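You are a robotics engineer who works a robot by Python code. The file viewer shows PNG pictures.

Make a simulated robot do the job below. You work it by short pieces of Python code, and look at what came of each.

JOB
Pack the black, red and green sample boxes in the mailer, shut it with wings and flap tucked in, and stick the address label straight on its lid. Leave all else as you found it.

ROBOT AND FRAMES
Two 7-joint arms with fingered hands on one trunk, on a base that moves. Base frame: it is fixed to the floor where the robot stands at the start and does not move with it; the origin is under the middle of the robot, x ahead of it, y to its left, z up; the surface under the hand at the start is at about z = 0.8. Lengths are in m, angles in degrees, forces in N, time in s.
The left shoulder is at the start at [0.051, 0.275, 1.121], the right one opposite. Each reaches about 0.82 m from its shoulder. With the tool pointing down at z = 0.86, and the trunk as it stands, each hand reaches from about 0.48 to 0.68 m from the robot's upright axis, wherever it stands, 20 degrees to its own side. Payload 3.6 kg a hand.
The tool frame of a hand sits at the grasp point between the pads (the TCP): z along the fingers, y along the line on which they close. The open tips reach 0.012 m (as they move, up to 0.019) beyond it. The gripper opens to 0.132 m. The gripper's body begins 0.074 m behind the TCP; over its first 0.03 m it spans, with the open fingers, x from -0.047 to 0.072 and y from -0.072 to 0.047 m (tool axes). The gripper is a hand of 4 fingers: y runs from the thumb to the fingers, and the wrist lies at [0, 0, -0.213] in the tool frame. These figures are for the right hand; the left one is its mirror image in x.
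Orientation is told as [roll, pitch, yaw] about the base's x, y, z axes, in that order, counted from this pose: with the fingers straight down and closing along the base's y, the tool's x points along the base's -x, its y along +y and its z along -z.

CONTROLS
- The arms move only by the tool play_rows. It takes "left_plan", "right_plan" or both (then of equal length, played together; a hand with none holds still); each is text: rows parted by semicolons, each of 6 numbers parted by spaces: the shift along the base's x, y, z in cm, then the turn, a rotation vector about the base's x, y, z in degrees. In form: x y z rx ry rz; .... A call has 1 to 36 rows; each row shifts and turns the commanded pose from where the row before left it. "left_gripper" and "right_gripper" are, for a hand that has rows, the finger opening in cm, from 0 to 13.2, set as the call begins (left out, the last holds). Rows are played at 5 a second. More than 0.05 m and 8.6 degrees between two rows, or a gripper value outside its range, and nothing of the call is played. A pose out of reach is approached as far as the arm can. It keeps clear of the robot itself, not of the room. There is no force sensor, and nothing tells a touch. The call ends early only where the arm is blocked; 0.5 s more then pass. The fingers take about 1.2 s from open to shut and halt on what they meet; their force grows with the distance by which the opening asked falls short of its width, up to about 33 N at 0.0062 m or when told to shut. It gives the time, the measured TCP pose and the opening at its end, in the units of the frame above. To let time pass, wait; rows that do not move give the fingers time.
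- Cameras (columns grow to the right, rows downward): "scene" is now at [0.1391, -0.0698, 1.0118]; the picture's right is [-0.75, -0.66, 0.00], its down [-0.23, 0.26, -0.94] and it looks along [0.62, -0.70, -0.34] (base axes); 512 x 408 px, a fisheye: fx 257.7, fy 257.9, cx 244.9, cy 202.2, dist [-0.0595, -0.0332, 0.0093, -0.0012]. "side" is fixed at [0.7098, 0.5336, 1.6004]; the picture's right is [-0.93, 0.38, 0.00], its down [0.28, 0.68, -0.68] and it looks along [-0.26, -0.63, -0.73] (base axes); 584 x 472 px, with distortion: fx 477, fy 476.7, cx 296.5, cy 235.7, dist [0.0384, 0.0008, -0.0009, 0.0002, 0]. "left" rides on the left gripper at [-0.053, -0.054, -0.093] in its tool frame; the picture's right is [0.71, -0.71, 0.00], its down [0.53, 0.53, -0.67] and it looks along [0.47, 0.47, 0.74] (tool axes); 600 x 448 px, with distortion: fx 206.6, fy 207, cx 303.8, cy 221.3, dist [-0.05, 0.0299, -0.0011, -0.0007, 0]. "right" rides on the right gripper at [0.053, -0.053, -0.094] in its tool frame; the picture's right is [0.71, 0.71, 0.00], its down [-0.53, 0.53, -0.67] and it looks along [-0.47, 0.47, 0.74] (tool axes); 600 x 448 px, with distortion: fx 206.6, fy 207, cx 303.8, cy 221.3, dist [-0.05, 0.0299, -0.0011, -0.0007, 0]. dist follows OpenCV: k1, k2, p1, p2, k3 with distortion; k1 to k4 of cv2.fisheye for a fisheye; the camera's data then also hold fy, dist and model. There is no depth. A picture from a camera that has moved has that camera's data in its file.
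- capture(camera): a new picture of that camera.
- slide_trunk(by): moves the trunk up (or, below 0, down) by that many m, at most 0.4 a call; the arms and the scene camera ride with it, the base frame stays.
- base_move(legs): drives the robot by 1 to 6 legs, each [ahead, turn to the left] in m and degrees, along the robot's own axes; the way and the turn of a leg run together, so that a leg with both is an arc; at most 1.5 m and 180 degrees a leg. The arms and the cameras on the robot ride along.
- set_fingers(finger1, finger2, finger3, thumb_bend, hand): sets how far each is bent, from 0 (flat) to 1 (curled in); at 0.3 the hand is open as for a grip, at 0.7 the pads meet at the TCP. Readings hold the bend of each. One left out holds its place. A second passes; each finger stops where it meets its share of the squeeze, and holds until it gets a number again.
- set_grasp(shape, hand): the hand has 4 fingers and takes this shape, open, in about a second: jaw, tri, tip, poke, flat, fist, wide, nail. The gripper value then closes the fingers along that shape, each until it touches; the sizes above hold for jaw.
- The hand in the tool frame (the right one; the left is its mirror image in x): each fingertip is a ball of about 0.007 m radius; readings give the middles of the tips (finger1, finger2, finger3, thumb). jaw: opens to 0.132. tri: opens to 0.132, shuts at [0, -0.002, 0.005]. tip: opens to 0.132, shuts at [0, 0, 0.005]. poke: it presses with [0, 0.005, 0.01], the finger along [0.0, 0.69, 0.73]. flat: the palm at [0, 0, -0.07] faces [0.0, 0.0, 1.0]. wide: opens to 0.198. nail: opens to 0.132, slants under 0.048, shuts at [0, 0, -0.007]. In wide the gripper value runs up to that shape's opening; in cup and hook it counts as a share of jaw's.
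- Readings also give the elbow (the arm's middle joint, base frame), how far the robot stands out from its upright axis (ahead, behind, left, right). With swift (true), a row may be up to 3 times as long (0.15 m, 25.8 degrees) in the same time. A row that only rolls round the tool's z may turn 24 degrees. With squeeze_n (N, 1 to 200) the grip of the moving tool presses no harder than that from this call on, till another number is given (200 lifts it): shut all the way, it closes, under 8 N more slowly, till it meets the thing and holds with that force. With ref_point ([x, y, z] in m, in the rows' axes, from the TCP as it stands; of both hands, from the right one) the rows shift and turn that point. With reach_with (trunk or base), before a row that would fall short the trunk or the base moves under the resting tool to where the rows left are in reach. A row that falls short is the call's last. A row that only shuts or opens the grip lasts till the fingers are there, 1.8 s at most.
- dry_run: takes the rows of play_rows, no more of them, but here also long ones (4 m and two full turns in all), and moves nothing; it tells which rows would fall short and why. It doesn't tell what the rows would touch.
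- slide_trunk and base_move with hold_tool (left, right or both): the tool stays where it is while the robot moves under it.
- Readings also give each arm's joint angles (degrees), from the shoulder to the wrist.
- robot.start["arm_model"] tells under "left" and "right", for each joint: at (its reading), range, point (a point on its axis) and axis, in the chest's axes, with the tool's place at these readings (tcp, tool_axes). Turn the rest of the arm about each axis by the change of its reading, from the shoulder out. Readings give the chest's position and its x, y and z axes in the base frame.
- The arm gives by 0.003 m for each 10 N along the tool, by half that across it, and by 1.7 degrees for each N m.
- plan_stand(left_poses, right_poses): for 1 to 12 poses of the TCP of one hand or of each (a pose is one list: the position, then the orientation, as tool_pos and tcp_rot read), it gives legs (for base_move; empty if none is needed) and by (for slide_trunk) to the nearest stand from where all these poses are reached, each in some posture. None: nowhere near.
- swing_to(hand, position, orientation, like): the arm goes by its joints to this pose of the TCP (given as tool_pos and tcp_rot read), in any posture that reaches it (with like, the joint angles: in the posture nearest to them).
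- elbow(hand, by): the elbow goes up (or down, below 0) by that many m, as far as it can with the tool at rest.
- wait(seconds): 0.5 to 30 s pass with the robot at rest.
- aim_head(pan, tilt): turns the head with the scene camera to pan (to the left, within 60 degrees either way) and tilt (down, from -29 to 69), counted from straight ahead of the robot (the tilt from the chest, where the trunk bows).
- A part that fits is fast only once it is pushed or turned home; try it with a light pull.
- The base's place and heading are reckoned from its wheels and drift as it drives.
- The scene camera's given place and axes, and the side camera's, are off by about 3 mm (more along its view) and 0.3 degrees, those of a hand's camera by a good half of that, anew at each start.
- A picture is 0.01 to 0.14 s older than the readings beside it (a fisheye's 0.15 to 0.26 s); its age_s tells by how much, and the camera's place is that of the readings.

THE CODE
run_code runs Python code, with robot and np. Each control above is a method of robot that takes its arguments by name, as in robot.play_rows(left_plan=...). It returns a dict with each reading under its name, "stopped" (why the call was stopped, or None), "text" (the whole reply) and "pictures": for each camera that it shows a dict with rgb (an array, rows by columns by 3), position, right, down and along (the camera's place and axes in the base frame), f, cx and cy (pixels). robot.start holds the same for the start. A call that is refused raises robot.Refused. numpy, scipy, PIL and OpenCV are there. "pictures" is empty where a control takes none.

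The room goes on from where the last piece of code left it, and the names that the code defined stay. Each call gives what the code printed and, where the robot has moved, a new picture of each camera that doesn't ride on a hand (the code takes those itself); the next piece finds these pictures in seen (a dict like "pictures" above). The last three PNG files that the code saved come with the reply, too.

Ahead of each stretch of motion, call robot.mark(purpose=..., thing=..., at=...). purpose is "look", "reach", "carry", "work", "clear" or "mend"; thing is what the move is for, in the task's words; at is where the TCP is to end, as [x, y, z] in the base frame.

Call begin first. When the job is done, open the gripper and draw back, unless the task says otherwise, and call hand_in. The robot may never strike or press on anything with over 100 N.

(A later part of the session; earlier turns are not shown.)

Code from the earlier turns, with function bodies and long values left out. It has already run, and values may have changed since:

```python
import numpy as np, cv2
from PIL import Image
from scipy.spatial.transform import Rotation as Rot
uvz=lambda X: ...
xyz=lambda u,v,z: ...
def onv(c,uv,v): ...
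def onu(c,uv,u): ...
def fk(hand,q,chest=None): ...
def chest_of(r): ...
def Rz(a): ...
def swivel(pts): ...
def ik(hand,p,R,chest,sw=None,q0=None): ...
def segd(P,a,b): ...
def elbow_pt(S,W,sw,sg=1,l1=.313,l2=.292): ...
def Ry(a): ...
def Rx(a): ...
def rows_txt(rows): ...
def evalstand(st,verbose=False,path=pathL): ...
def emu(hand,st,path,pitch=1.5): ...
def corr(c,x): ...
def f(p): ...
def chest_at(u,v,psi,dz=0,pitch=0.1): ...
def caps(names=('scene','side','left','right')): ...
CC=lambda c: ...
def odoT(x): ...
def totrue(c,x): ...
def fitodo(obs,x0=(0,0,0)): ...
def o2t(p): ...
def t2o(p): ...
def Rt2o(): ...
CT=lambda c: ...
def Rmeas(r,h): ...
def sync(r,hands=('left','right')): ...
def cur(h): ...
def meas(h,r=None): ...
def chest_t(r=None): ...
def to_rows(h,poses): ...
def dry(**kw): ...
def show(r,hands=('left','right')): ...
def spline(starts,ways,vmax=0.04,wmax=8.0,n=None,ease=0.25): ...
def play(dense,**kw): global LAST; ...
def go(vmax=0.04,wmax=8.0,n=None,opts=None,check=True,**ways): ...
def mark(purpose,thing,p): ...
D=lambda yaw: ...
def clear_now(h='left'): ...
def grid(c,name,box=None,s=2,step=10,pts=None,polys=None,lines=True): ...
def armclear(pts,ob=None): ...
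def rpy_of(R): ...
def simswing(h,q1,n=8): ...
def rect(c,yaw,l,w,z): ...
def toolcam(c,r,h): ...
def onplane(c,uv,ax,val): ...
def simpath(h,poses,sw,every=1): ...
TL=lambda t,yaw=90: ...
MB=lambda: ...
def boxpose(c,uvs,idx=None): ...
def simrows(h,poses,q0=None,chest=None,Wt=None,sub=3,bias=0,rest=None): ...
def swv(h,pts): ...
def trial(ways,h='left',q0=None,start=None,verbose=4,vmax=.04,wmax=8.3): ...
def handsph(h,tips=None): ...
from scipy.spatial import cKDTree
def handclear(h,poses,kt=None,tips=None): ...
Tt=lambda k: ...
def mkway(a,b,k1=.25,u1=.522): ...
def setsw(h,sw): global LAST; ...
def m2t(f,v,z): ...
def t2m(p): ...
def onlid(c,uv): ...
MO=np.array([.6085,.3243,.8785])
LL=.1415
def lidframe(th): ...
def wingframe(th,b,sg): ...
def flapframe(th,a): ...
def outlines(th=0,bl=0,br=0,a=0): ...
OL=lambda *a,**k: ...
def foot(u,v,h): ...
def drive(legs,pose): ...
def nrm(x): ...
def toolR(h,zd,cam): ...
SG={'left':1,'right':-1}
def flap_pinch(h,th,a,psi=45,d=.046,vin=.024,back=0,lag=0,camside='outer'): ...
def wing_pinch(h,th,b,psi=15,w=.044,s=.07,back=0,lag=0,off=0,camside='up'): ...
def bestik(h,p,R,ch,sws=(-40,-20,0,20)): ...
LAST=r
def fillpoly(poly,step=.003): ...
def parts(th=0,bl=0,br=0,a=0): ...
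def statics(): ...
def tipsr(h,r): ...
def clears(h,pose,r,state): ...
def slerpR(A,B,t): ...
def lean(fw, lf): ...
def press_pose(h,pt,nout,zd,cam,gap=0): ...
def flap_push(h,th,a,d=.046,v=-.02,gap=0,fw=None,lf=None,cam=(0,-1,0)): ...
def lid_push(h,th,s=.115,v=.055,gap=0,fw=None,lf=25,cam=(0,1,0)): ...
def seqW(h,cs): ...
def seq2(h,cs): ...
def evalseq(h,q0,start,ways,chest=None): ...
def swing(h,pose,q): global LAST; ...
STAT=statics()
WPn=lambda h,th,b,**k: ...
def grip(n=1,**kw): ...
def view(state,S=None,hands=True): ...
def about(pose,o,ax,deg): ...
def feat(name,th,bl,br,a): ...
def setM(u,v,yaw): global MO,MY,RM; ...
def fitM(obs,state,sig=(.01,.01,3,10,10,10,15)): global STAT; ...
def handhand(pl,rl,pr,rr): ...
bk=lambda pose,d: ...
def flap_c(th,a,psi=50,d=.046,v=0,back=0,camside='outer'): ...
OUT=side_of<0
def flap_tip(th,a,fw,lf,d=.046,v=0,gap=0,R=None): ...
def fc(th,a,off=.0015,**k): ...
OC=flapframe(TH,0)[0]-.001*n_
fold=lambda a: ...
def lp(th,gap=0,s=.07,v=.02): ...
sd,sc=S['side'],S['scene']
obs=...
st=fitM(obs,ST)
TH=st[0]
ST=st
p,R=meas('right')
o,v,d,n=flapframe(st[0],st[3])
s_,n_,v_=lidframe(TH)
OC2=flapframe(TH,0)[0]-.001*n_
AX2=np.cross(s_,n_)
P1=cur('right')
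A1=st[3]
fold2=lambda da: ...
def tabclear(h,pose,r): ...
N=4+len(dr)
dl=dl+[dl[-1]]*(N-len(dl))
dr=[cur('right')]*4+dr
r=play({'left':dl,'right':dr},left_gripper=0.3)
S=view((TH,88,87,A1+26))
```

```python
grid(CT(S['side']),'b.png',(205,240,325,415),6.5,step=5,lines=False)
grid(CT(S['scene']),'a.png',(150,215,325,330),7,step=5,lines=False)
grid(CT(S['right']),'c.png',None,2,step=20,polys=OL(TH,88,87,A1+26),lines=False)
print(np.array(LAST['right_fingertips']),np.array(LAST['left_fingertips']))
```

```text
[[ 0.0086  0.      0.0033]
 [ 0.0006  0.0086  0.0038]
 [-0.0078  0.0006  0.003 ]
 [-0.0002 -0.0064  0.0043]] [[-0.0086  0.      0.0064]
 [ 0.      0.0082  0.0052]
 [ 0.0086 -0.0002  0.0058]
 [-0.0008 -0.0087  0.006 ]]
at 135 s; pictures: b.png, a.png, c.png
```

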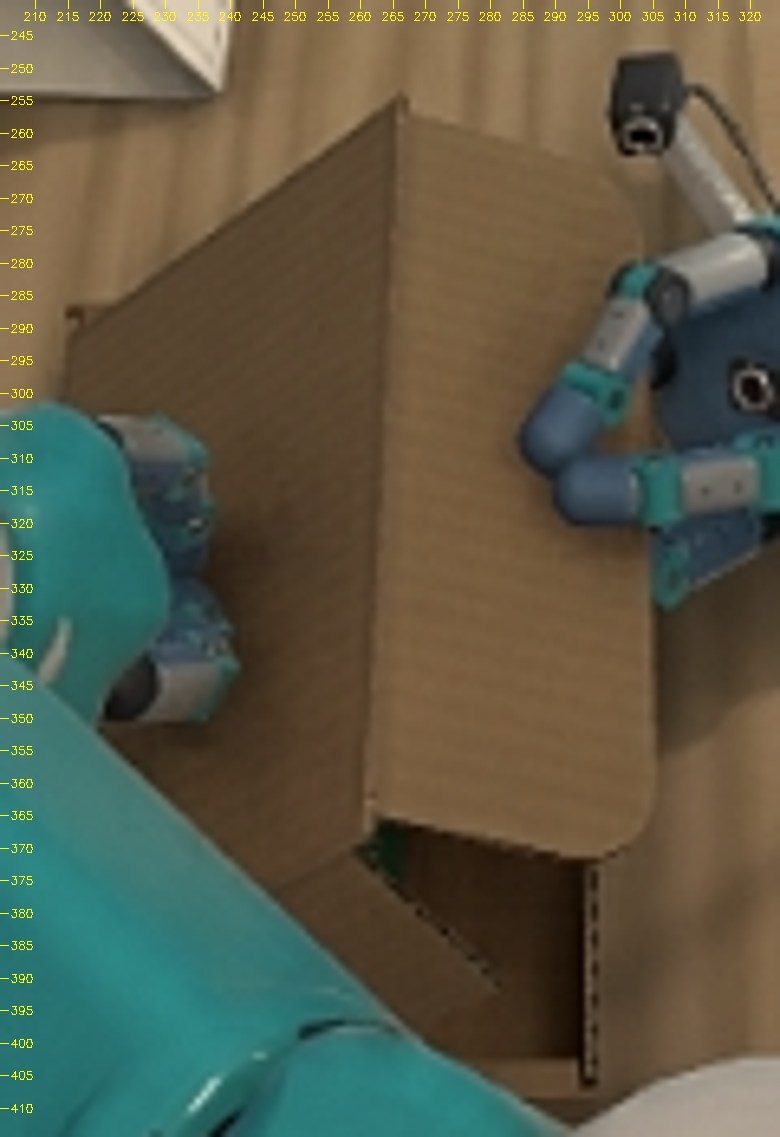

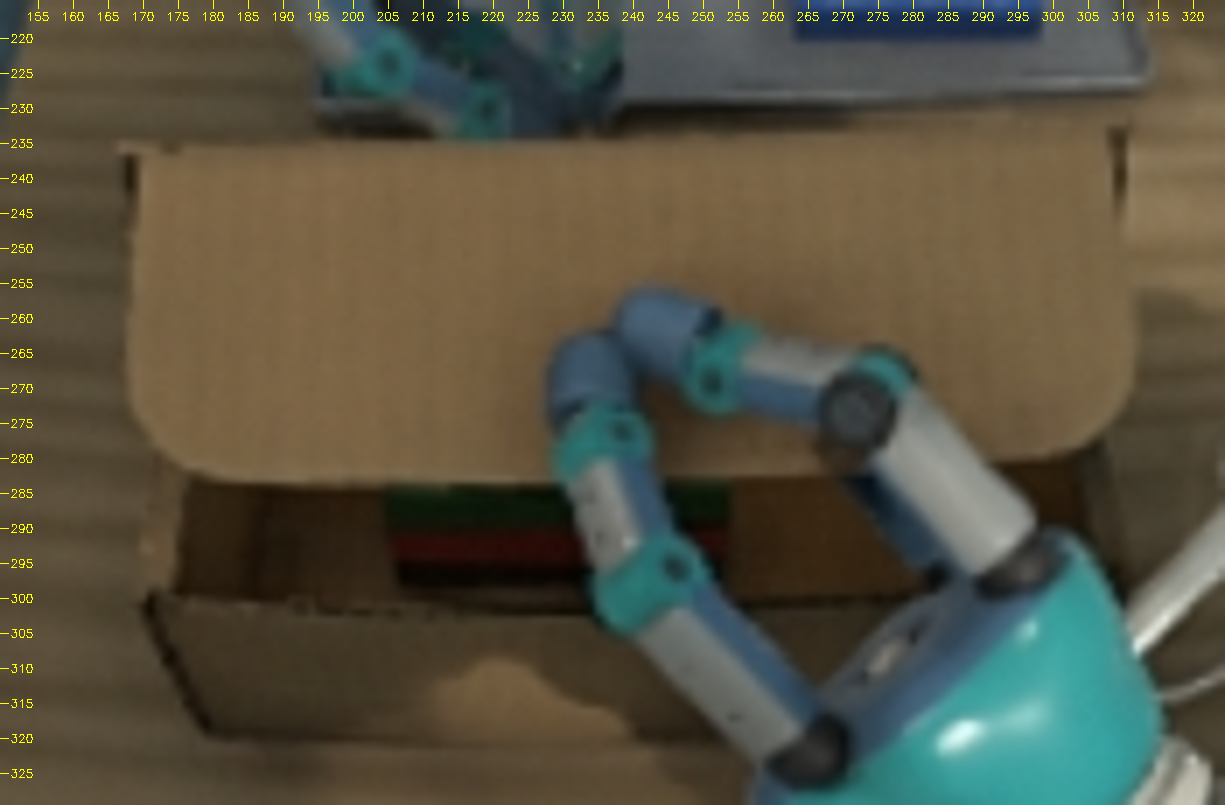

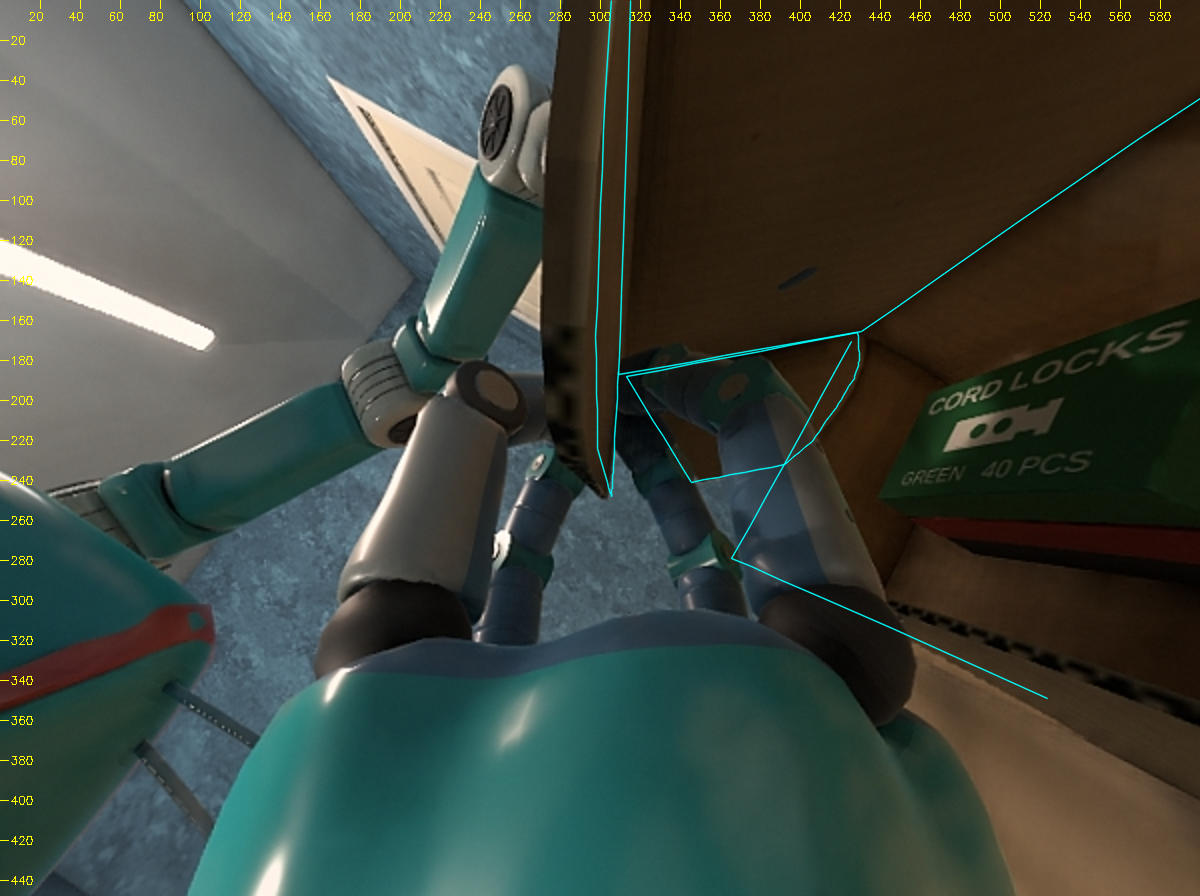

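```python
sd,sc=S['side'],S['scene']
obs=[(sd,'cornerR',(266.5,254)),(sd,'cornerL',(260.7,368.3)),(sd,'crease',(264.5,295)),(sd,'crease',(262.2,340)),(sd,'flapedge',(303.3,277)),(sd,'flapedge',(305.3,350)),
(sd,'BRt',(214.8,286.7)),(sd,'FLt',(296.6,407.7)),(sd,'WL',(281.5,392.3)),
(sc,'cornerL',(166.5,235.3)),(sc,'cornerR',(311.3,232.5)),(sc,'flapedge',(185,283.3)),(sc,'flapedge',(262,283)),(sc,'FLt',(169.8,300.3)),(sc,'FLb',(179,319.7)),(sc,'FLt-FRt',(265,301.5))]
st=fitM(obs,(TH,88,87,74)); TH=st[0]; ST=st
def contacts():
    for h in SG:
        p,R=meas(h); T=np.array(LAST[h+'_fingertips'])@R.T+p
        if h=='right': o,v,d,n=flapframe(ST[0],ST[3]); print(h,'tips (v,d,n)',(((T-o)@np.c_[v,d,n])*1000).round(1).tolist())
        else: s,n,v=lidframe(ST[0]); print(h,'tips (v,s,n)',(((T-MO)@np.c_[v,s,n])*1000).round(1).tolist())
contacts()
```

```text
pose [ 0.6144  0.319  -1.4281] th,bl,br,a [44.2 86.3 87.  69.7] res [ 0.1  1.1  0.3  0.3  0.2  0.2 -0.1 -0.7  1.5 -0.4 -0.  -0.   0.5  0.   0.6  0.8 -0.   0.1 -0.7 -1.2 -0.2  0.1  0.1  0.1  1. ]
left tips (v,s,n) [[21.8, 75.2, -6.6], [12.2, 78.0, -13.2], [12.0, 67.1, -18.2], [22.8, 64.8, -11.9]]
right tips (v,d,n) [[-1.7, 40.4, 4.3], [7.7, 47.3, 5.5], [7.2, 49.7, -5.9], [0.1, 42.2, -6.4]]
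at 135 s; pictures: none, as the robot has not moved
```

```python
from scipy.optimize import linprog
def feas(th,a,Mh,Wt,mu,mut,mode,s=.075,r=.046,Mf=1.):
    # units: Mf=1 -> forces in Mf/m ; returns True if static equilibrium exists
    t=np.radians(th); al=np.radians(a); sv=np.array([-np.sin(t),np.cos(t)]); nv=np.array([-np.cos(t),-np.sin(t)]); dv=np.cos(al)*sv+np.sin(al)*nv; nf=-np.sin(al)*sv+np.cos(al)*nv
    cr=lambda p,f:p[0]*f[1]-p[1]*f[0]   # + = closing
    B=LL*sv+r*dv; A=s*sv; F=Mf/r
    # unknown G,N,T,V,f,Mt(table moment about hinge),Bk
    Aeq=[[dv[0],nv[0],sv[0],0,1,0,-1],[dv[1],nv[1],sv[1],1,0,0,0],[cr(B,dv),s,0,0,0,0,0],[cr(B,dv),s,0,0,.078,1,cr((0,-.02),(-1,0))]]
    beq=[-F*nf[0],Wt-F*nf[1],Mh-F*cr(B,nf),-F*cr(B,nf)-Wt*.065]
    Aub=[[1,0,0,0,0,0,0],[-1,0,0,0,0,0,0],[0,-mu,1,0,0,0,0],[0,-mu,-1,0,0,0,0],[0,0,0,-mut,1,0,0],[0,0,0,-mut,-1,0,0],[0,0,0,0,0,1,0],[0,0,0,-.148,0,-1,0]]
    bub=[mu*F,mu*F,0,0,0,0,0,0]
    bnd=[(None,None),(0,None if 'lid' in mode else 0),(None,None),(0,None),(None,None),(None,None),(0,None if 'back' in mode else 0)]
    return linprog(np.zeros(7),Aub,bub,Aeq,beq,bnd).status==0
def mumin(*a,**k):
    for mu in np.arange(.1,2.01,.1):
        if feas(a[0],a[1],a[2],a[3],mu,a[4],a[5],**k): return round(float(mu),1)
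    return 9
for Wt,mut in ((10,.35),(30,.35)):
  for Mh in (.3,1,2):
    print('W/Mf',Wt,'Mh/Mf',Mh)
    for mode,s in (('lid',.11),('lid',.075),('lid',.04),('back',0)):
        print('   ',mode,s,[mumin(th,a,Mh,Wt,mut,mode,s=s) for th,a in ((44,70),(45,85),(50,100),(56,110),(62,112))])
```

```text
W/Mf 10 Mh/Mf 0.3
    lid 0.11 [1.4, 1.0, 0.8, 0.7, 0.6]
    lid 0.075 [1.1, 0.7, 0.5, 0.4, 0.4]
    lid 0.04 [0.8, 0.5, 0.3, 0.2, 0.2]
    back 0 [0.7, 0.4, 0.1, 0.2, 0.2]
W/Mf 10 Mh/Mf 1
    lid 0.11 [0.9, 0.7, 0.5, 0.4, 0.4]
    lid 0.075 [0.7, 0.4, 0.2, 0.2, 0.2]
    lid 0.04 [0.5, 0.2, 0.1, 0.1, 0.1]
    back 0 [0.4, 0.1, 0.2, 0.4, 0.5]
W/Mf 10 Mh/Mf 2
    lid 0.11 [0.1, 0.1, 0.1, 0.1, 0.1]
    lid 0.075 [0.1, 0.1, 0.1, 0.1, 0.1]
    lid 0.04 [0.1, 0.1, 0.1, 0.1, 0.1]
    back 0 [0.1, 0.3, 0.6, 0.8, 0.8]
W/Mf 30 Mh/Mf 0.3
    lid 0.11 [1.0, 0.7, 0.5, 0.4, 0.4]
    lid 0.075 [0.8, 0.5, 0.3, 0.2, 0.2]
    lid 0.04 [0.7, 0.4, 0.2, 0.1, 0.1]
    back 0 [0.7, 0.4, 0.1, 0.2, 0.2]
W/Mf 30 Mh/Mf 1
    lid 0.11 [0.4, 0.1, 0.1, 0.1, 0.2]
    lid 0.075 [0.4, 0.1, 0.1, 0.1, 0.1]
    lid 0.04 [0.4, 0.1, 0.1, 0.1, 0.1]
    back 0 [0.4, 0.1, 0.2, 0.4, 0.5]
W/Mf 30 Mh/Mf 2
    lid 0.11 [0.1, 0.1, 0.1, 0.1, 0.1]
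    lid 0.075 [0.1, 0.1, 0.1, 0.1, 0.1]
    lid 0.04 [0.1, 0.1, 0.1, 0.1, 0.1]
    back 0 [0.1, 0.3, 0.6, 0.8, 0.8]
at 135 s; pictures: none, as the robot has not moved
```

```python
s_,n_,v_=lidframe(TH); OC3=flapframe(TH,0)[0]-.001*n_; AX3=np.cross(s_,n_); P2=cur('right'); A2=ST[3]
fold3=lambda da:about(P2,OC3,AX3,da)
for da in (0,5,8,11): print(da,clears('right',fold3(da),.0075,(TH,87,87,A2+da)),tabclear('right',fold3(da),.0075))
def rr(ri): return np.where(OUT,.0075,ri)
for da in (0,8):
  for ri in (.015,.025,.035,.05,.065,.09):
    print(da,ri,clears('right',fold3(da),rr(ri),(TH,87,87,A2+da)))
def innerclear(pose,ri,state):
    Sx=handsph('right',tipsr('right',rr(ri))); X=Sx[:,:3]@pose[1].T+pose[0]; out={}
    kts={**{k:cKDTree(v) for k,v in parts(*state).items()},**STAT}
    for nm,idx in (('f1',range(0,10)),('f2',range(10,20)),('out',[i for i in range(20,40) if i not in (29,39,27,37)]),('body',range(40,len(Sx)))):
        idx=list(idx); out[nm]=[int(round(1000*((kts[k].query(X[idx])[0]-Sx[idx,3]).min()-.0015))) for k in ('flap','walls')]
    return out
Rf=flap_tip(50,100,55,-12)[1]; Rp=fold3(8)[1]
print(np.degrees(Rot.from_matrix(Rf@Rp.T).as_rotvec()))
for ri in (.04,.055,.065,.08):
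  print('ri',ri)
  for f in (0,.1,.2,.3,.4,.5,.6,.7,.8,.9,1):
    a=np.interp(f,[0,.5,1],[78,82,100]); th=np.interp(f,[0,.5,1],[TH,TH,50]); x=flap_tip(th,a,0,0,R=slerpR(Rp,Rf,f),gap=-.001)
    print('  ',f,innerclear(x,ri,(th,87,87,a)))
```

```text
0 {'lid': 30, 'wl': 95, 'wr': 30, 'flap': -6, 'walls': 30, 'card': 209, 'table': 24} 51
5 {'lid': 30, 'wl': 94, 'wr': 25, 'flap': -6, 'walls': 21, 'card': 205, 'table': 9} 33
8 {'lid': 30, 'wl': 94, 'wr': 22, 'flap': -6, 'walls': 15, 'card': 202, 'table': 0} 22
11 {'lid': 30, 'wl': 93, 'wr': 19, 'flap': -6, 'walls': 10, 'card': 199, 'table': -8} 11
0 0.015 {'lid': 27, 'wl': 91, 'wr': 30, 'flap': -3, 'walls': 28, 'card': 209, 'table': 24}
0 0.025 {'lid': 24, 'wl': 85, 'wr': 30, 'flap': -3, 'walls': 24, 'card': 209, 'table': 24}
0 0.035 {'lid': 21, 'wl': 79, 'wr': 30, 'flap': -3, 'walls': 22, 'card': 209, 'table': 24}
0 0.05 {'lid': 17, 'wl': 70, 'wr': 30, 'flap': -3, 'walls': 20, 'card': 209, 'table': 24}
0 0.065 {'lid': 12, 'wl': 62, 'wr': 30, 'flap': -3, 'walls': 19, 'card': 209, 'table': 24}
0 0.09 {'lid': 15, 'wl': 64, 'wr': 30, 'flap': -3, 'walls': -1, 'card': 209, 'table': 24}
8 0.015 {'lid': 27, 'wl': 89, 'wr': 22, 'flap': -3, 'walls': 14, 'card': 202, 'table': 0}
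8 0.025 {'lid': 23, 'wl': 83, 'wr': 22, 'flap': -3, 'walls': 10, 'card': 202, 'table': 0}
8 0.035 {'lid': 19, 'wl': 77, 'wr': 22, 'flap': -3, 'walls': 8, 'card': 202, 'table': 0}
8 0.05 {'lid': 13, 'wl': 69, 'wr': 22, 'flap': -3, 'walls': 5, 'card': 202, 'table': 0}
8 0.065 {'lid': 7, 'wl': 61, 'wr': 22, 'flap': -3, 'walls': 5, 'card': 202, 'table': 0}
8 0.09 {'lid': 7, 'wl': 62, 'wr': 22, 'flap': -3, 'walls': -5, 'card': 202, 'table': 0}
[  2.6969  73.2889 -34.4891]
ri 0.04
   0 {'f1': [15, 22], 'f2': [19, 7], 'out': [8, 71], 'body': [14, 16]}
   0.1 {'f1': [17, 26], 'f2': [18, 14], 'out': [10, 74], 'body': [17, 27]}
   0.2 {'f1': [18, 28], 'f2': [16, 22], 'out': [12, 77], 'body': [20, 40]}
   0.3 {'f1': [16, 29], 'f2': [13, 28], 'out': [14, 81], 'body': [26, 52]}
   0.4 {'f1': [13, 30], 'f2': [11, 33], 'out': [16, 84], 'body': [33, 64]}
   0.5 {'f1': [9, 35], 'f2': [8, 37], 'out': [18, 87], 'body': [40, 76]}
   0.6 {'f1': [5, 34], 'f2': [5, 34], 'out': [19, 84], 'body': [48, 84]}
   0.7 {'f1': [2, 31], 'f2': [4, 31], 'out': [20, 81], 'body': [57, 91]}
   0.8 {'f1': [1, 26], 'f2': [4, 29], 'out': [19, 77], 'body': [66, 97]}
   0.9 {'f1': [0, 22], 'f2': [6, 27], 'out': [19, 74], 'body': [73, 101]}
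   1 {'f1': [4, 20], 'f2': [8, 25], 'out': [17, 70], 'body': [79, 104]}
ri 0.055
   0 {'f1': [24, 22], 'f2': [30, 5], 'out': [8, 71], 'body': [14, 16]}
   0.1 {'f1': [22, 25], 'f2': [29, 12], 'out': [10, 74], 'body': [17, 27]}
   0.2 {'f1': [19, 27], 'f2': [26, 18], 'out': [12, 77], 'body': [20, 40]}
   0.3 {'f1': [17, 27], 'f2': [24, 22], 'out': [14, 81], 'body': [26, 52]}
   0.4 {'f1': [16, 29], 'f2': [22, 25], 'out': [16, 84], 'body': [33, 64]}
   0.5 {'f1': [14, 32], 'f2': [20, 26], 'out': [18, 87], 'body': [40, 76]}
   0.6 {'f1': [11, 27], 'f2': [17, 24], 'out': [19, 84], 'body': [48, 84]}
   0.7 {'f1': [10, 22], 'f2': [15, 23], 'out': [20, 81], 'body': [57, 91]}
   0.8 {'f1': [10, 16], 'f2': [15, 23], 'out': [19, 77], 'body': [66, 97]}
   0.9 {'f1': [11, 13], 'f2': [16, 23], 'out': [19, 74], 'body': [73, 101]}
   1 {'f1': [14, 13], 'f2': [17, 22], 'out': [17, 70], 'body': [79, 104]}
ri 0.065
   0 {'f1': [25, 22], 'f2': [38, 5], 'out': [8, 71], 'body': [14, 16]}
   0.1 {'f1': [22, 25], 'f2': [36, 10], 'out': [10, 74], 'body': [17, 27]}
   0.2 {'f1': [19, 27], 'f2': [34, 14], 'out': [12, 77], 'body': [20, 40]}
   0.3 {'f1': [17, 27], 'f2': [32, 16], 'out': [14, 81], 'body': [26, 52]}
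   0.4 {'f1': [16, 29], 'f2': [29, 17], 'out': [16, 84], 'body': [33, 64]}
   0.5 {'f1': [16, 29], 'f2': [27, 20], 'out': [18, 87], 'body': [40, 76]}
   0.6 {'f1': [14, 23], 'f2': [25, 19], 'out': [19, 84], 'body': [48, 84]}
   0.7 {'f1': [14, 15], 'f2': [23, 20], 'out': [20, 81], 'body': [57, 91]}
   0.8 {'f1': [15, 9], 'f2': [23, 21], 'out': [19, 77], 'body': [66, 97]}
   0.9 {'f1': [18, 8], 'f2': [23, 22], 'out': [19, 74], 'body': [73, 101]}
   1 {'f1': [21, 11], 'f2': [24, 22], 'out': [17, 70], 'body': [79, 104]}
ri 0.08
   0 {'f1': [25, 22], 'f2': [49, 2], 'out': [8, 71], 'body': [14, 16]}
   0.1 {'f1': [22, 25], 'f2': [47, 2], 'out': [10, 74], 'body': [17, 27]}
   0.2 {'f1': [20, 27], 'f2': [45, 2], 'out': [12, 77], 'body': [20, 40]}
   0.3 {'f1': [17, 27], 'f2': [42, 4], 'out': [14, 81], 'body': [26, 52]}
   0.4 {'f1': [17, 27], 'f2': [41, 9], 'out': [16, 84], 'body': [33, 64]}
   0.5 {'f1': [16, 24], 'f2': [39, 14], 'out': [18, 87], 'body': [40, 76]}
   0.6 {'f1': [17, 15], 'f2': [37, 18], 'out': [19, 84], 'body': [48, 84]}
   0.7 {'f1': [19, 5], 'f2': [36, 22], 'out': [20, 81], 'body': [57, 91]}
   0.8 {'f1': [22, 3], 'f2': [36, 26], 'out': [19, 77], 'body': [66, 97]}
   0.9 {'f1': [26, 9], 'f2': [36, 28], 'out': [19, 74], 'body': [73, 101]}
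   1 {'f1': [32, 17], 'f2': [36, 30], 'out': [17, 70], 'body': [79, 104]}
at 135 s; pictures: none, as the robot has not moved
```

```python
SL=.043
wl=[lp(TH,.002,s=.066),lp(TH,.0025,s=.05),lp(TH,0,s=SL)]
print([clears('left',w,.0075,ST) for w in wl[-1:]])
dl=spline({'left':cur('left')},{'left':wl},.007,8,n=7)['left']
dr=spline({'right':cur('right')},{'right':[fold3(6)]},.03,3,n=4)['right']
dl=dl+[dl[-1]]*2; dr=[cur('right')]*5+dr
print(dry(left=dl,right=dr))
mark('work','flap',dr[-1][0])
r=play({'left':dl,'right':dr}); show(r)
S=view((TH,87,87,A2+6))
grid(CT(S['side']),'b.png',(205,240,325,415),6.5,step=5,lines=False)
grid(CT(S['scene']),'a.png',(150,215,325,330),7,step=5,lines=False)
```

```text
[{'lid': -1, 'wl': 34, 'wr': 109, 'flap': 55, 'walls': 61, 'card': 265, 'table': 105}]
every row is in reach
t 137.7 stopped None base [0.2103, 0.2754, -25.1] chest [0.21, 0.2761, 1.3499]
left uvz [0.596  0.3388 0.9218] err [-1.2 -0.7  0.5] z-axis [-0.27 -0.51 -0.82] y-axis [-0.56 -0.61  0.56] gap 0.0028 bend [0.69, 0.68, 0.69, 0.69] 
   q [58.9, 15.2, -66.9, 41.1, 103.5, -65.9, -102.9] elbow [0.4367 0.6056 1.2055]
right uvz [0.4744 0.3225 0.9575] err [0.4 0.8 0.5] z-axis [0.62 0.62 0.48] y-axis [ 0.09  0.56 -0.83] gap 0.0071 bend [0.69, 0.7, 0.7, 0.68] 
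   q [23.7, 10.5, -81.4, 50.8, -133.8, -72.3, 8.5] elbow [0.2274 0.0303 1.0682]
at 138 s; pictures: scene, side, c.png, b.png, a.png
```

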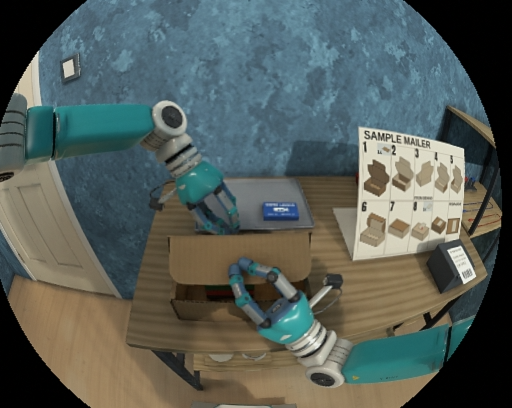

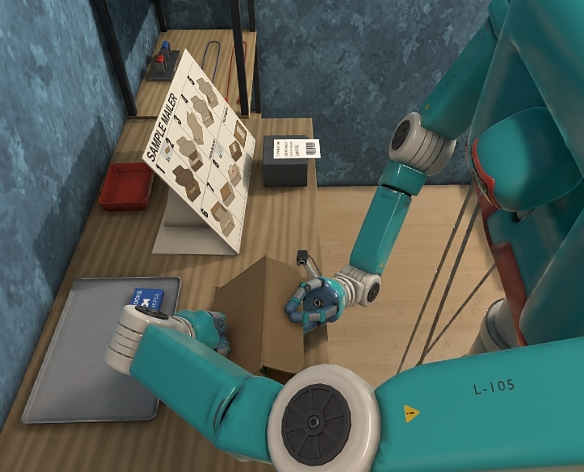

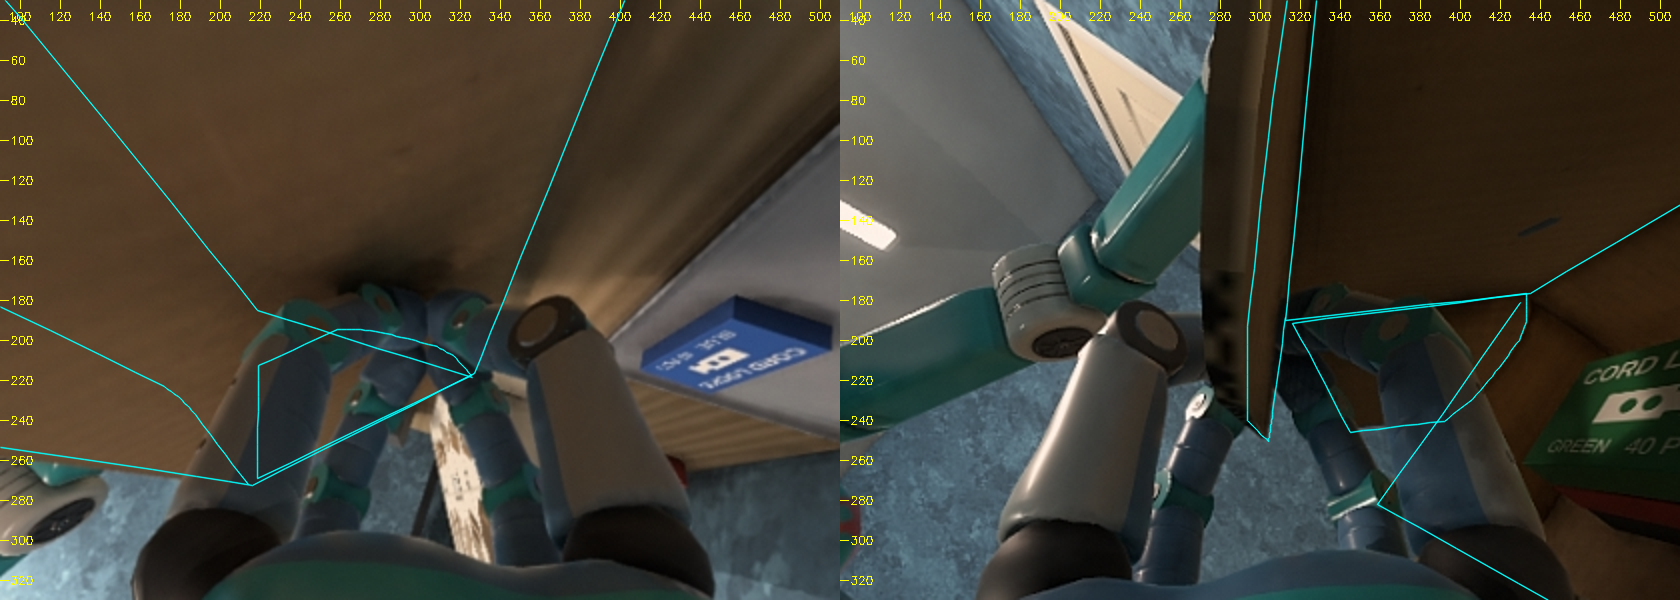

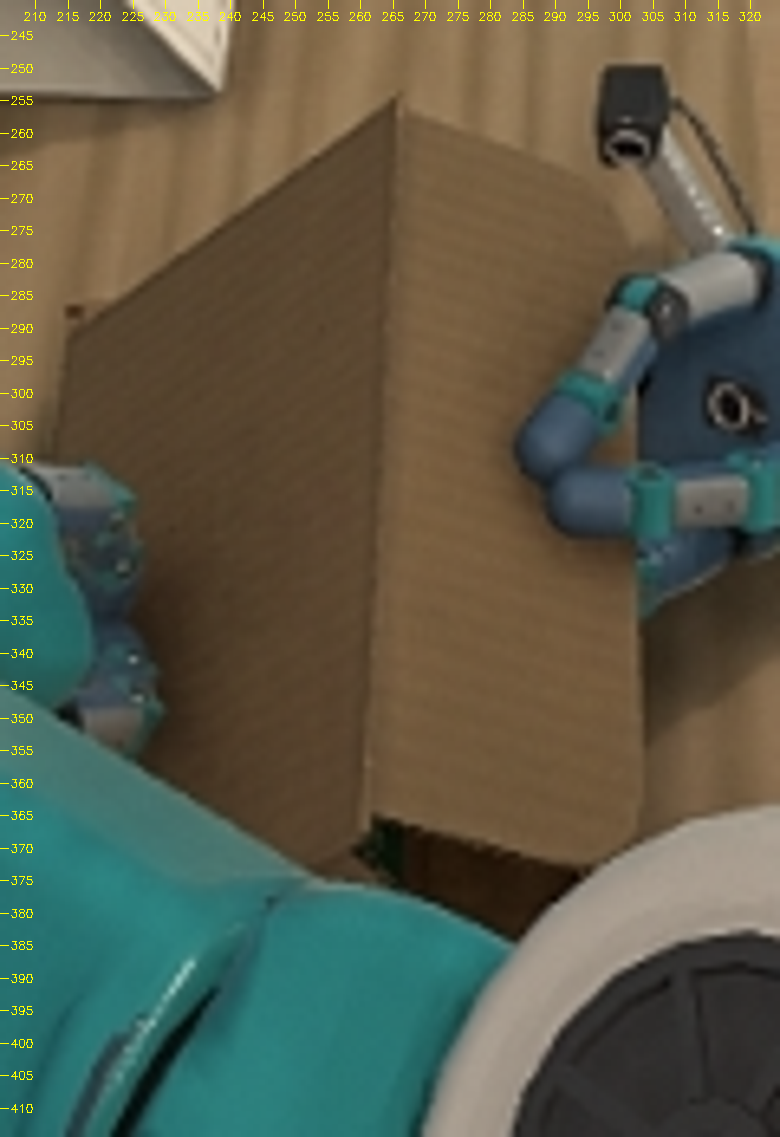

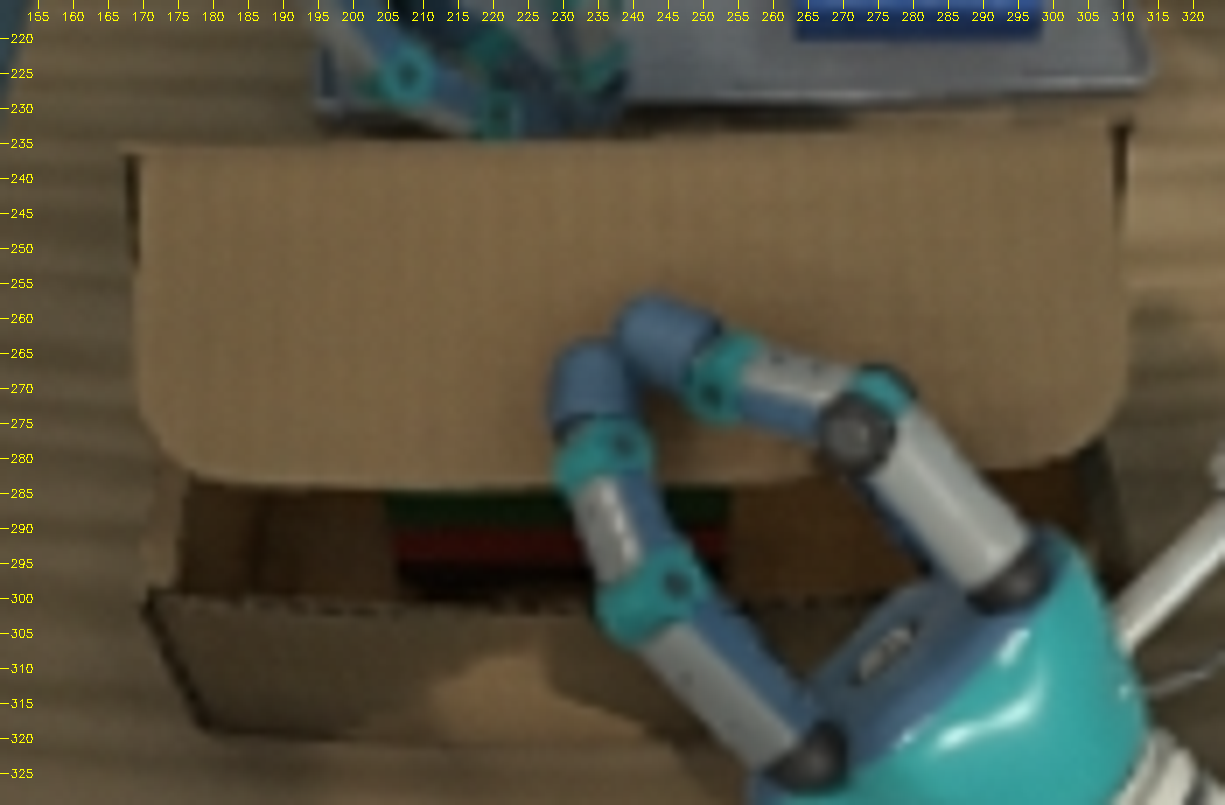

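```python
mark('work','flap',cur('right')[0])
LAST=r=robot.set_fingers(finger1=0.41,finger2=0.41,hand='right'); show(r); print(np.array(r['right_fingertips']))
def look(state):
    S=view(state)
    grid(CT(S['side']),'b.png',(205,240,325,415),6.5,step=5,lines=False,polys=[OL(*state)[i] for i in KEEP])
    grid(CT(S['scene']),'a.png',(150,215,325,330),7,step=5,lines=False,polys=[OL(*state)[i] for i in KEEP])
    return S
print([len(x) for x in OL(*ST)]); KEEP=[]
S=look((TH,87,87,75))
```

```text
t 139.0 stopped None base [0.2103, 0.2754, -25.1] chest [0.209, 0.2762, 1.3513]
left uvz [0.5955 0.3388 0.9217] err [-1.8 -0.7  0.4] z-axis [-0.27 -0.51 -0.82] y-axis [-0.57 -0.61  0.56] gap 0.0029 bend [0.69, 0.68, 0.69, 0.69] 
   q [58.8, 15.1, -66.9, 41.1, 103.5, -65.9, -102.9] elbow [0.4328 0.6042 1.2043]
right uvz [0.4729 0.3222 0.9586] err [-1.1  0.6  1.6] z-axis [0.61 0.62 0.49] y-axis [ 0.1   0.56 -0.83] gap 0.0093 bend [0.6, 0.6, 0.71, 0.68] 
   q [23.7, 10.4, -81.4, 50.7, -134.0, -72.6, 8.3] elbow [0.2274 0.0303 1.0682]
[[ 0.0244 -0.0007  0.0051]
 [-0.0002  0.023   0.0052]
 [-0.0075 -0.0001  0.0046]
 [ 0.0001 -0.0049  0.0033]]
[5, 9, 9, 8, 4]
at 139 s; pictures: scene, side, c.png, b.png, a.png
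```

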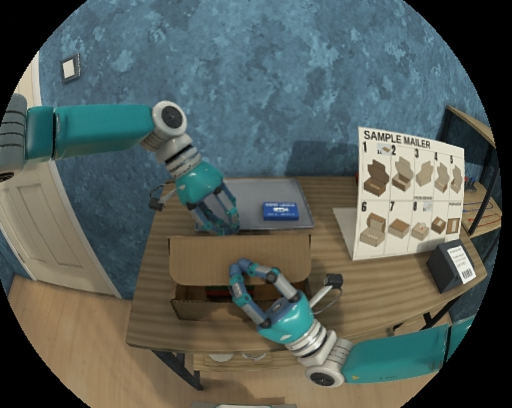

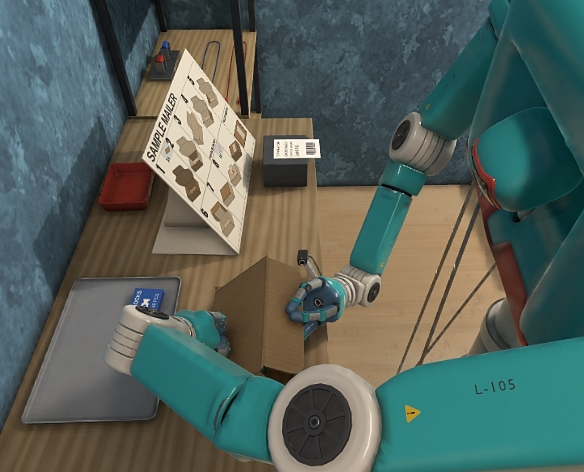

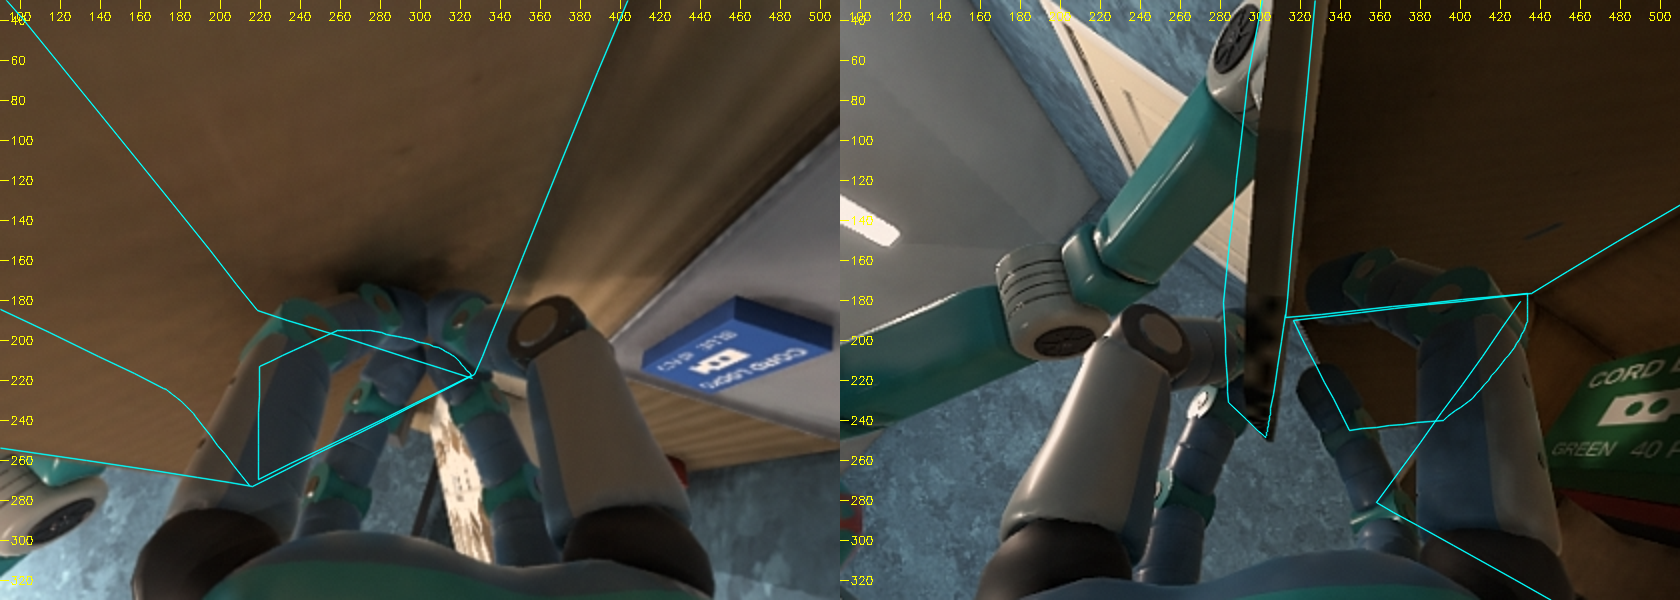

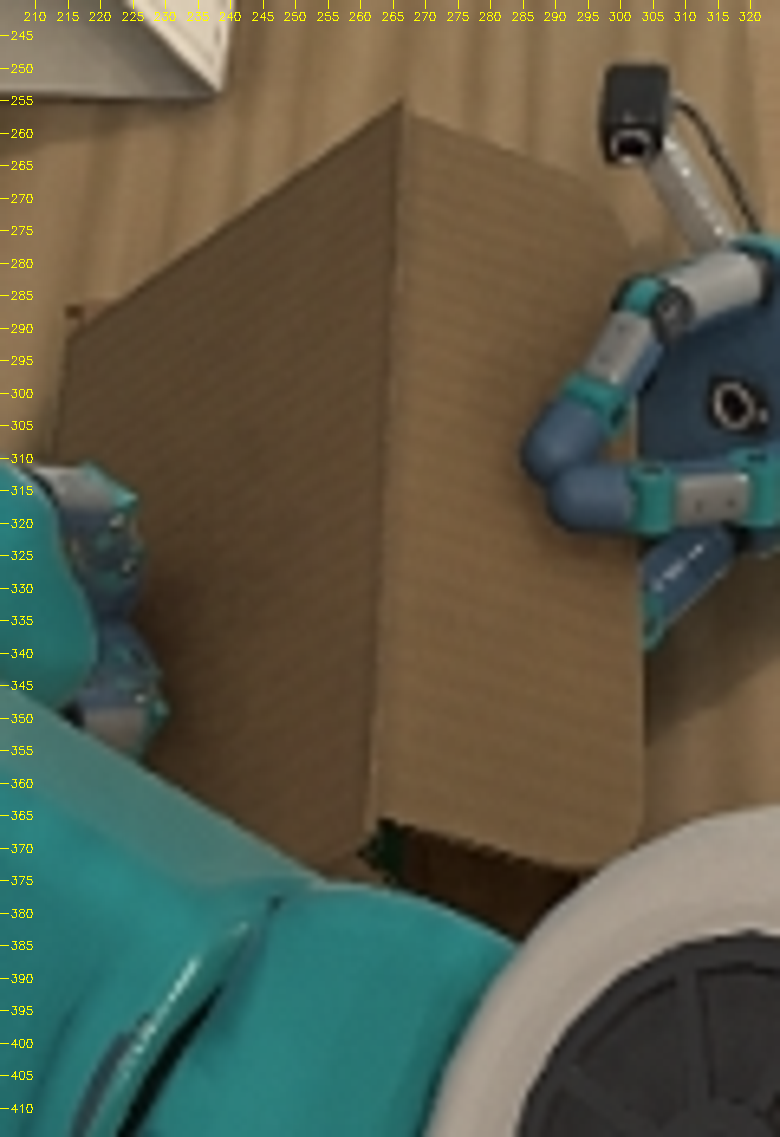

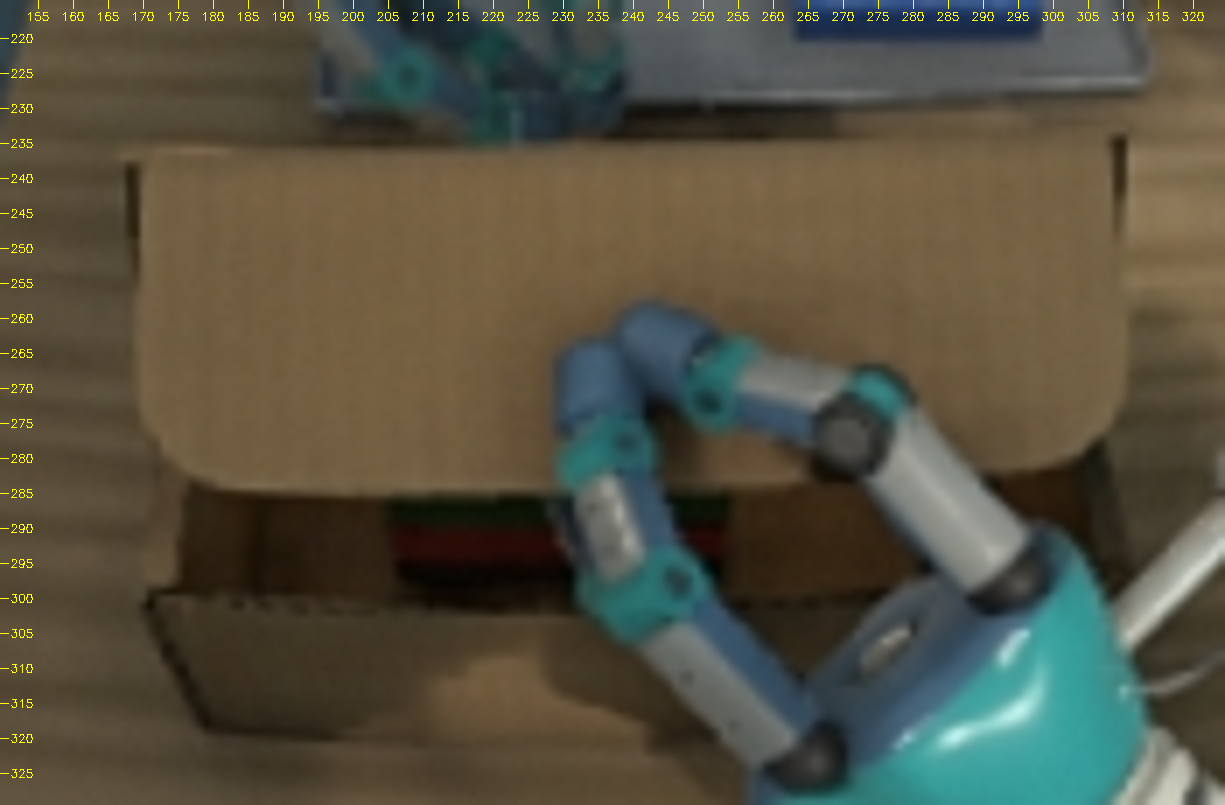

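```python
r=robot.capture(camera='right'); print(r['text'][:1500]); 
if 'right_bend' in r: LAST=r
sd,sc=S['side'],S['scene']
obs=[(sd,'cornerR',(266.8,254.7)),(sd,'cornerL',(261.3,368.8)),(sd,'crease',(265,295)),(sd,'crease',(262.8,340)),(sd,'flapedge',(302,278)),(sd,'flapedge',(303.7,350)),
(sd,'BRt',(214.8,286.7)),
(sc,'cornerL',(166.5,236.5)),(sc,'cornerR',(311.3,233.3)),(sc,'flapedge',(190,285)),(sc,'flapedge',(295,282)),(sc,'FLt',(169.8,300.3)),(sc,'FLb',(179,319.5)),(sc,'FLt-FRt',(262,301.5))]
st=fitM(obs,(TH,87,87,74)); TH=st[0]; ST=st; contacts()
```

```text
taken
pose [ 0.6147  0.3192 -1.3321] th,bl,br,a [44.8 87.  87.  74. ] res [ 0.2  0.8  0.5  0.2  0.2  0.3  0.  -0.3  1.2 -0.3  0.6  0.5 -0.2  0.1 -0.9 -1.1 -0.1  0.   0.1  0.2  1.1]
left tips (v,s,n) [[21.2, 46.0, -7.5], [10.4, 49.7, -12.1], [11.2, 37.9, -17.7], [21.9, 35.6, -11.4]]
right tips (v,d,n) [[-10.5, 28.9, 11.6], [15.9, 50.3, 14.2], [6.6, 47.4, -8.0], [-1.0, 42.5, -6.7]]
at 139 s; pictures: none, as the robot has not moved
```

```python
c=robot.capture(camera='right')['pictures']['right']; print({k:v for k,v in c.items() if k not in('rgb',)})
Image.fromarray(np.hstack([np.asarray(S['right']['rgb']),np.asarray(c['rgb'])]).astype(np.uint8)).resize((1800,672)).save('c.png'); print(LAST['text'][:2500])
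```

```text
{'position': array([0.4936, 0.024 , 0.9413]), 'right': array([ 0.5854, -0.2095, -0.7833]), 'down': array([-0.6694,  0.4201, -0.6127]), 'along': array([0.4574, 0.883 , 0.1056]), 'f': 206.6, 'cx': 303.8, 'cy': 221.3, 'fy': 207.0, 'dist': array([-0.05  ,  0.0299, -0.0011, -0.0007,  0.    ]), 'model': 'radial', 'age_s': 0.039}
clock: 139.0
left_tool_pos: [0.6729, 0.1028, 0.9217]
left_tcp_rot: [34.2, 7.2, 122.3]
left_finger_gap: 0.0029
left_shape: jaw
left_bend: [0.69, 0.68, 0.69, 0.69]
left_fingertips: [[-0.0078, -0.0001, 0.0052], [-0.0002, 0.0095, 0.0057], [0.0086, -0.0002, 0.0058], [-0.0008, -0.0087, 0.006]]
left_joint angles: [58.8, 15.1, -66.9, 41.1, 103.5, -65.9, -102.9]
left_elbow: [0.6086, 0.4074, 1.2043]
right_tool_pos: [0.5518, 0.1283, 0.9586]
right_tcp_rot: [-120.6, -16.3, 125.1]
right_finger_gap: 0.0093
right_shape: fingers
right_bend: [0.6, 0.6, 0.71, 0.68]
right_fingertips: [[0.0244, -0.0007, 0.0051], [-0.0002, 0.023, 0.0052], [-0.0075, -0.0001, 0.0046], [0.0001, -0.0049, 0.0033]]
right_joint angles: [23.7, 10.4, -81.4, 50.7, -134.0, -72.6, 8.3]
right_elbow: [0.2227, -0.0645, 1.0682]
trunk travel left (down, up): [-0.629, 0.047]
robot x, y, heading: [0.2103, 0.2754, -25.1]
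stands out: [0.593, 0.26, 0.36, 0.369]
chest position: [0.209, 0.2762, 1.3513]
chest axes: [[0.9063, -0.4225, -0.0011], [0.4225, 0.9063, 0.0001], [0.001, -0.0005, 1.0]]
head pan, tilt: [2.0, 38.0]
at 139 s; pictures: c.png
```

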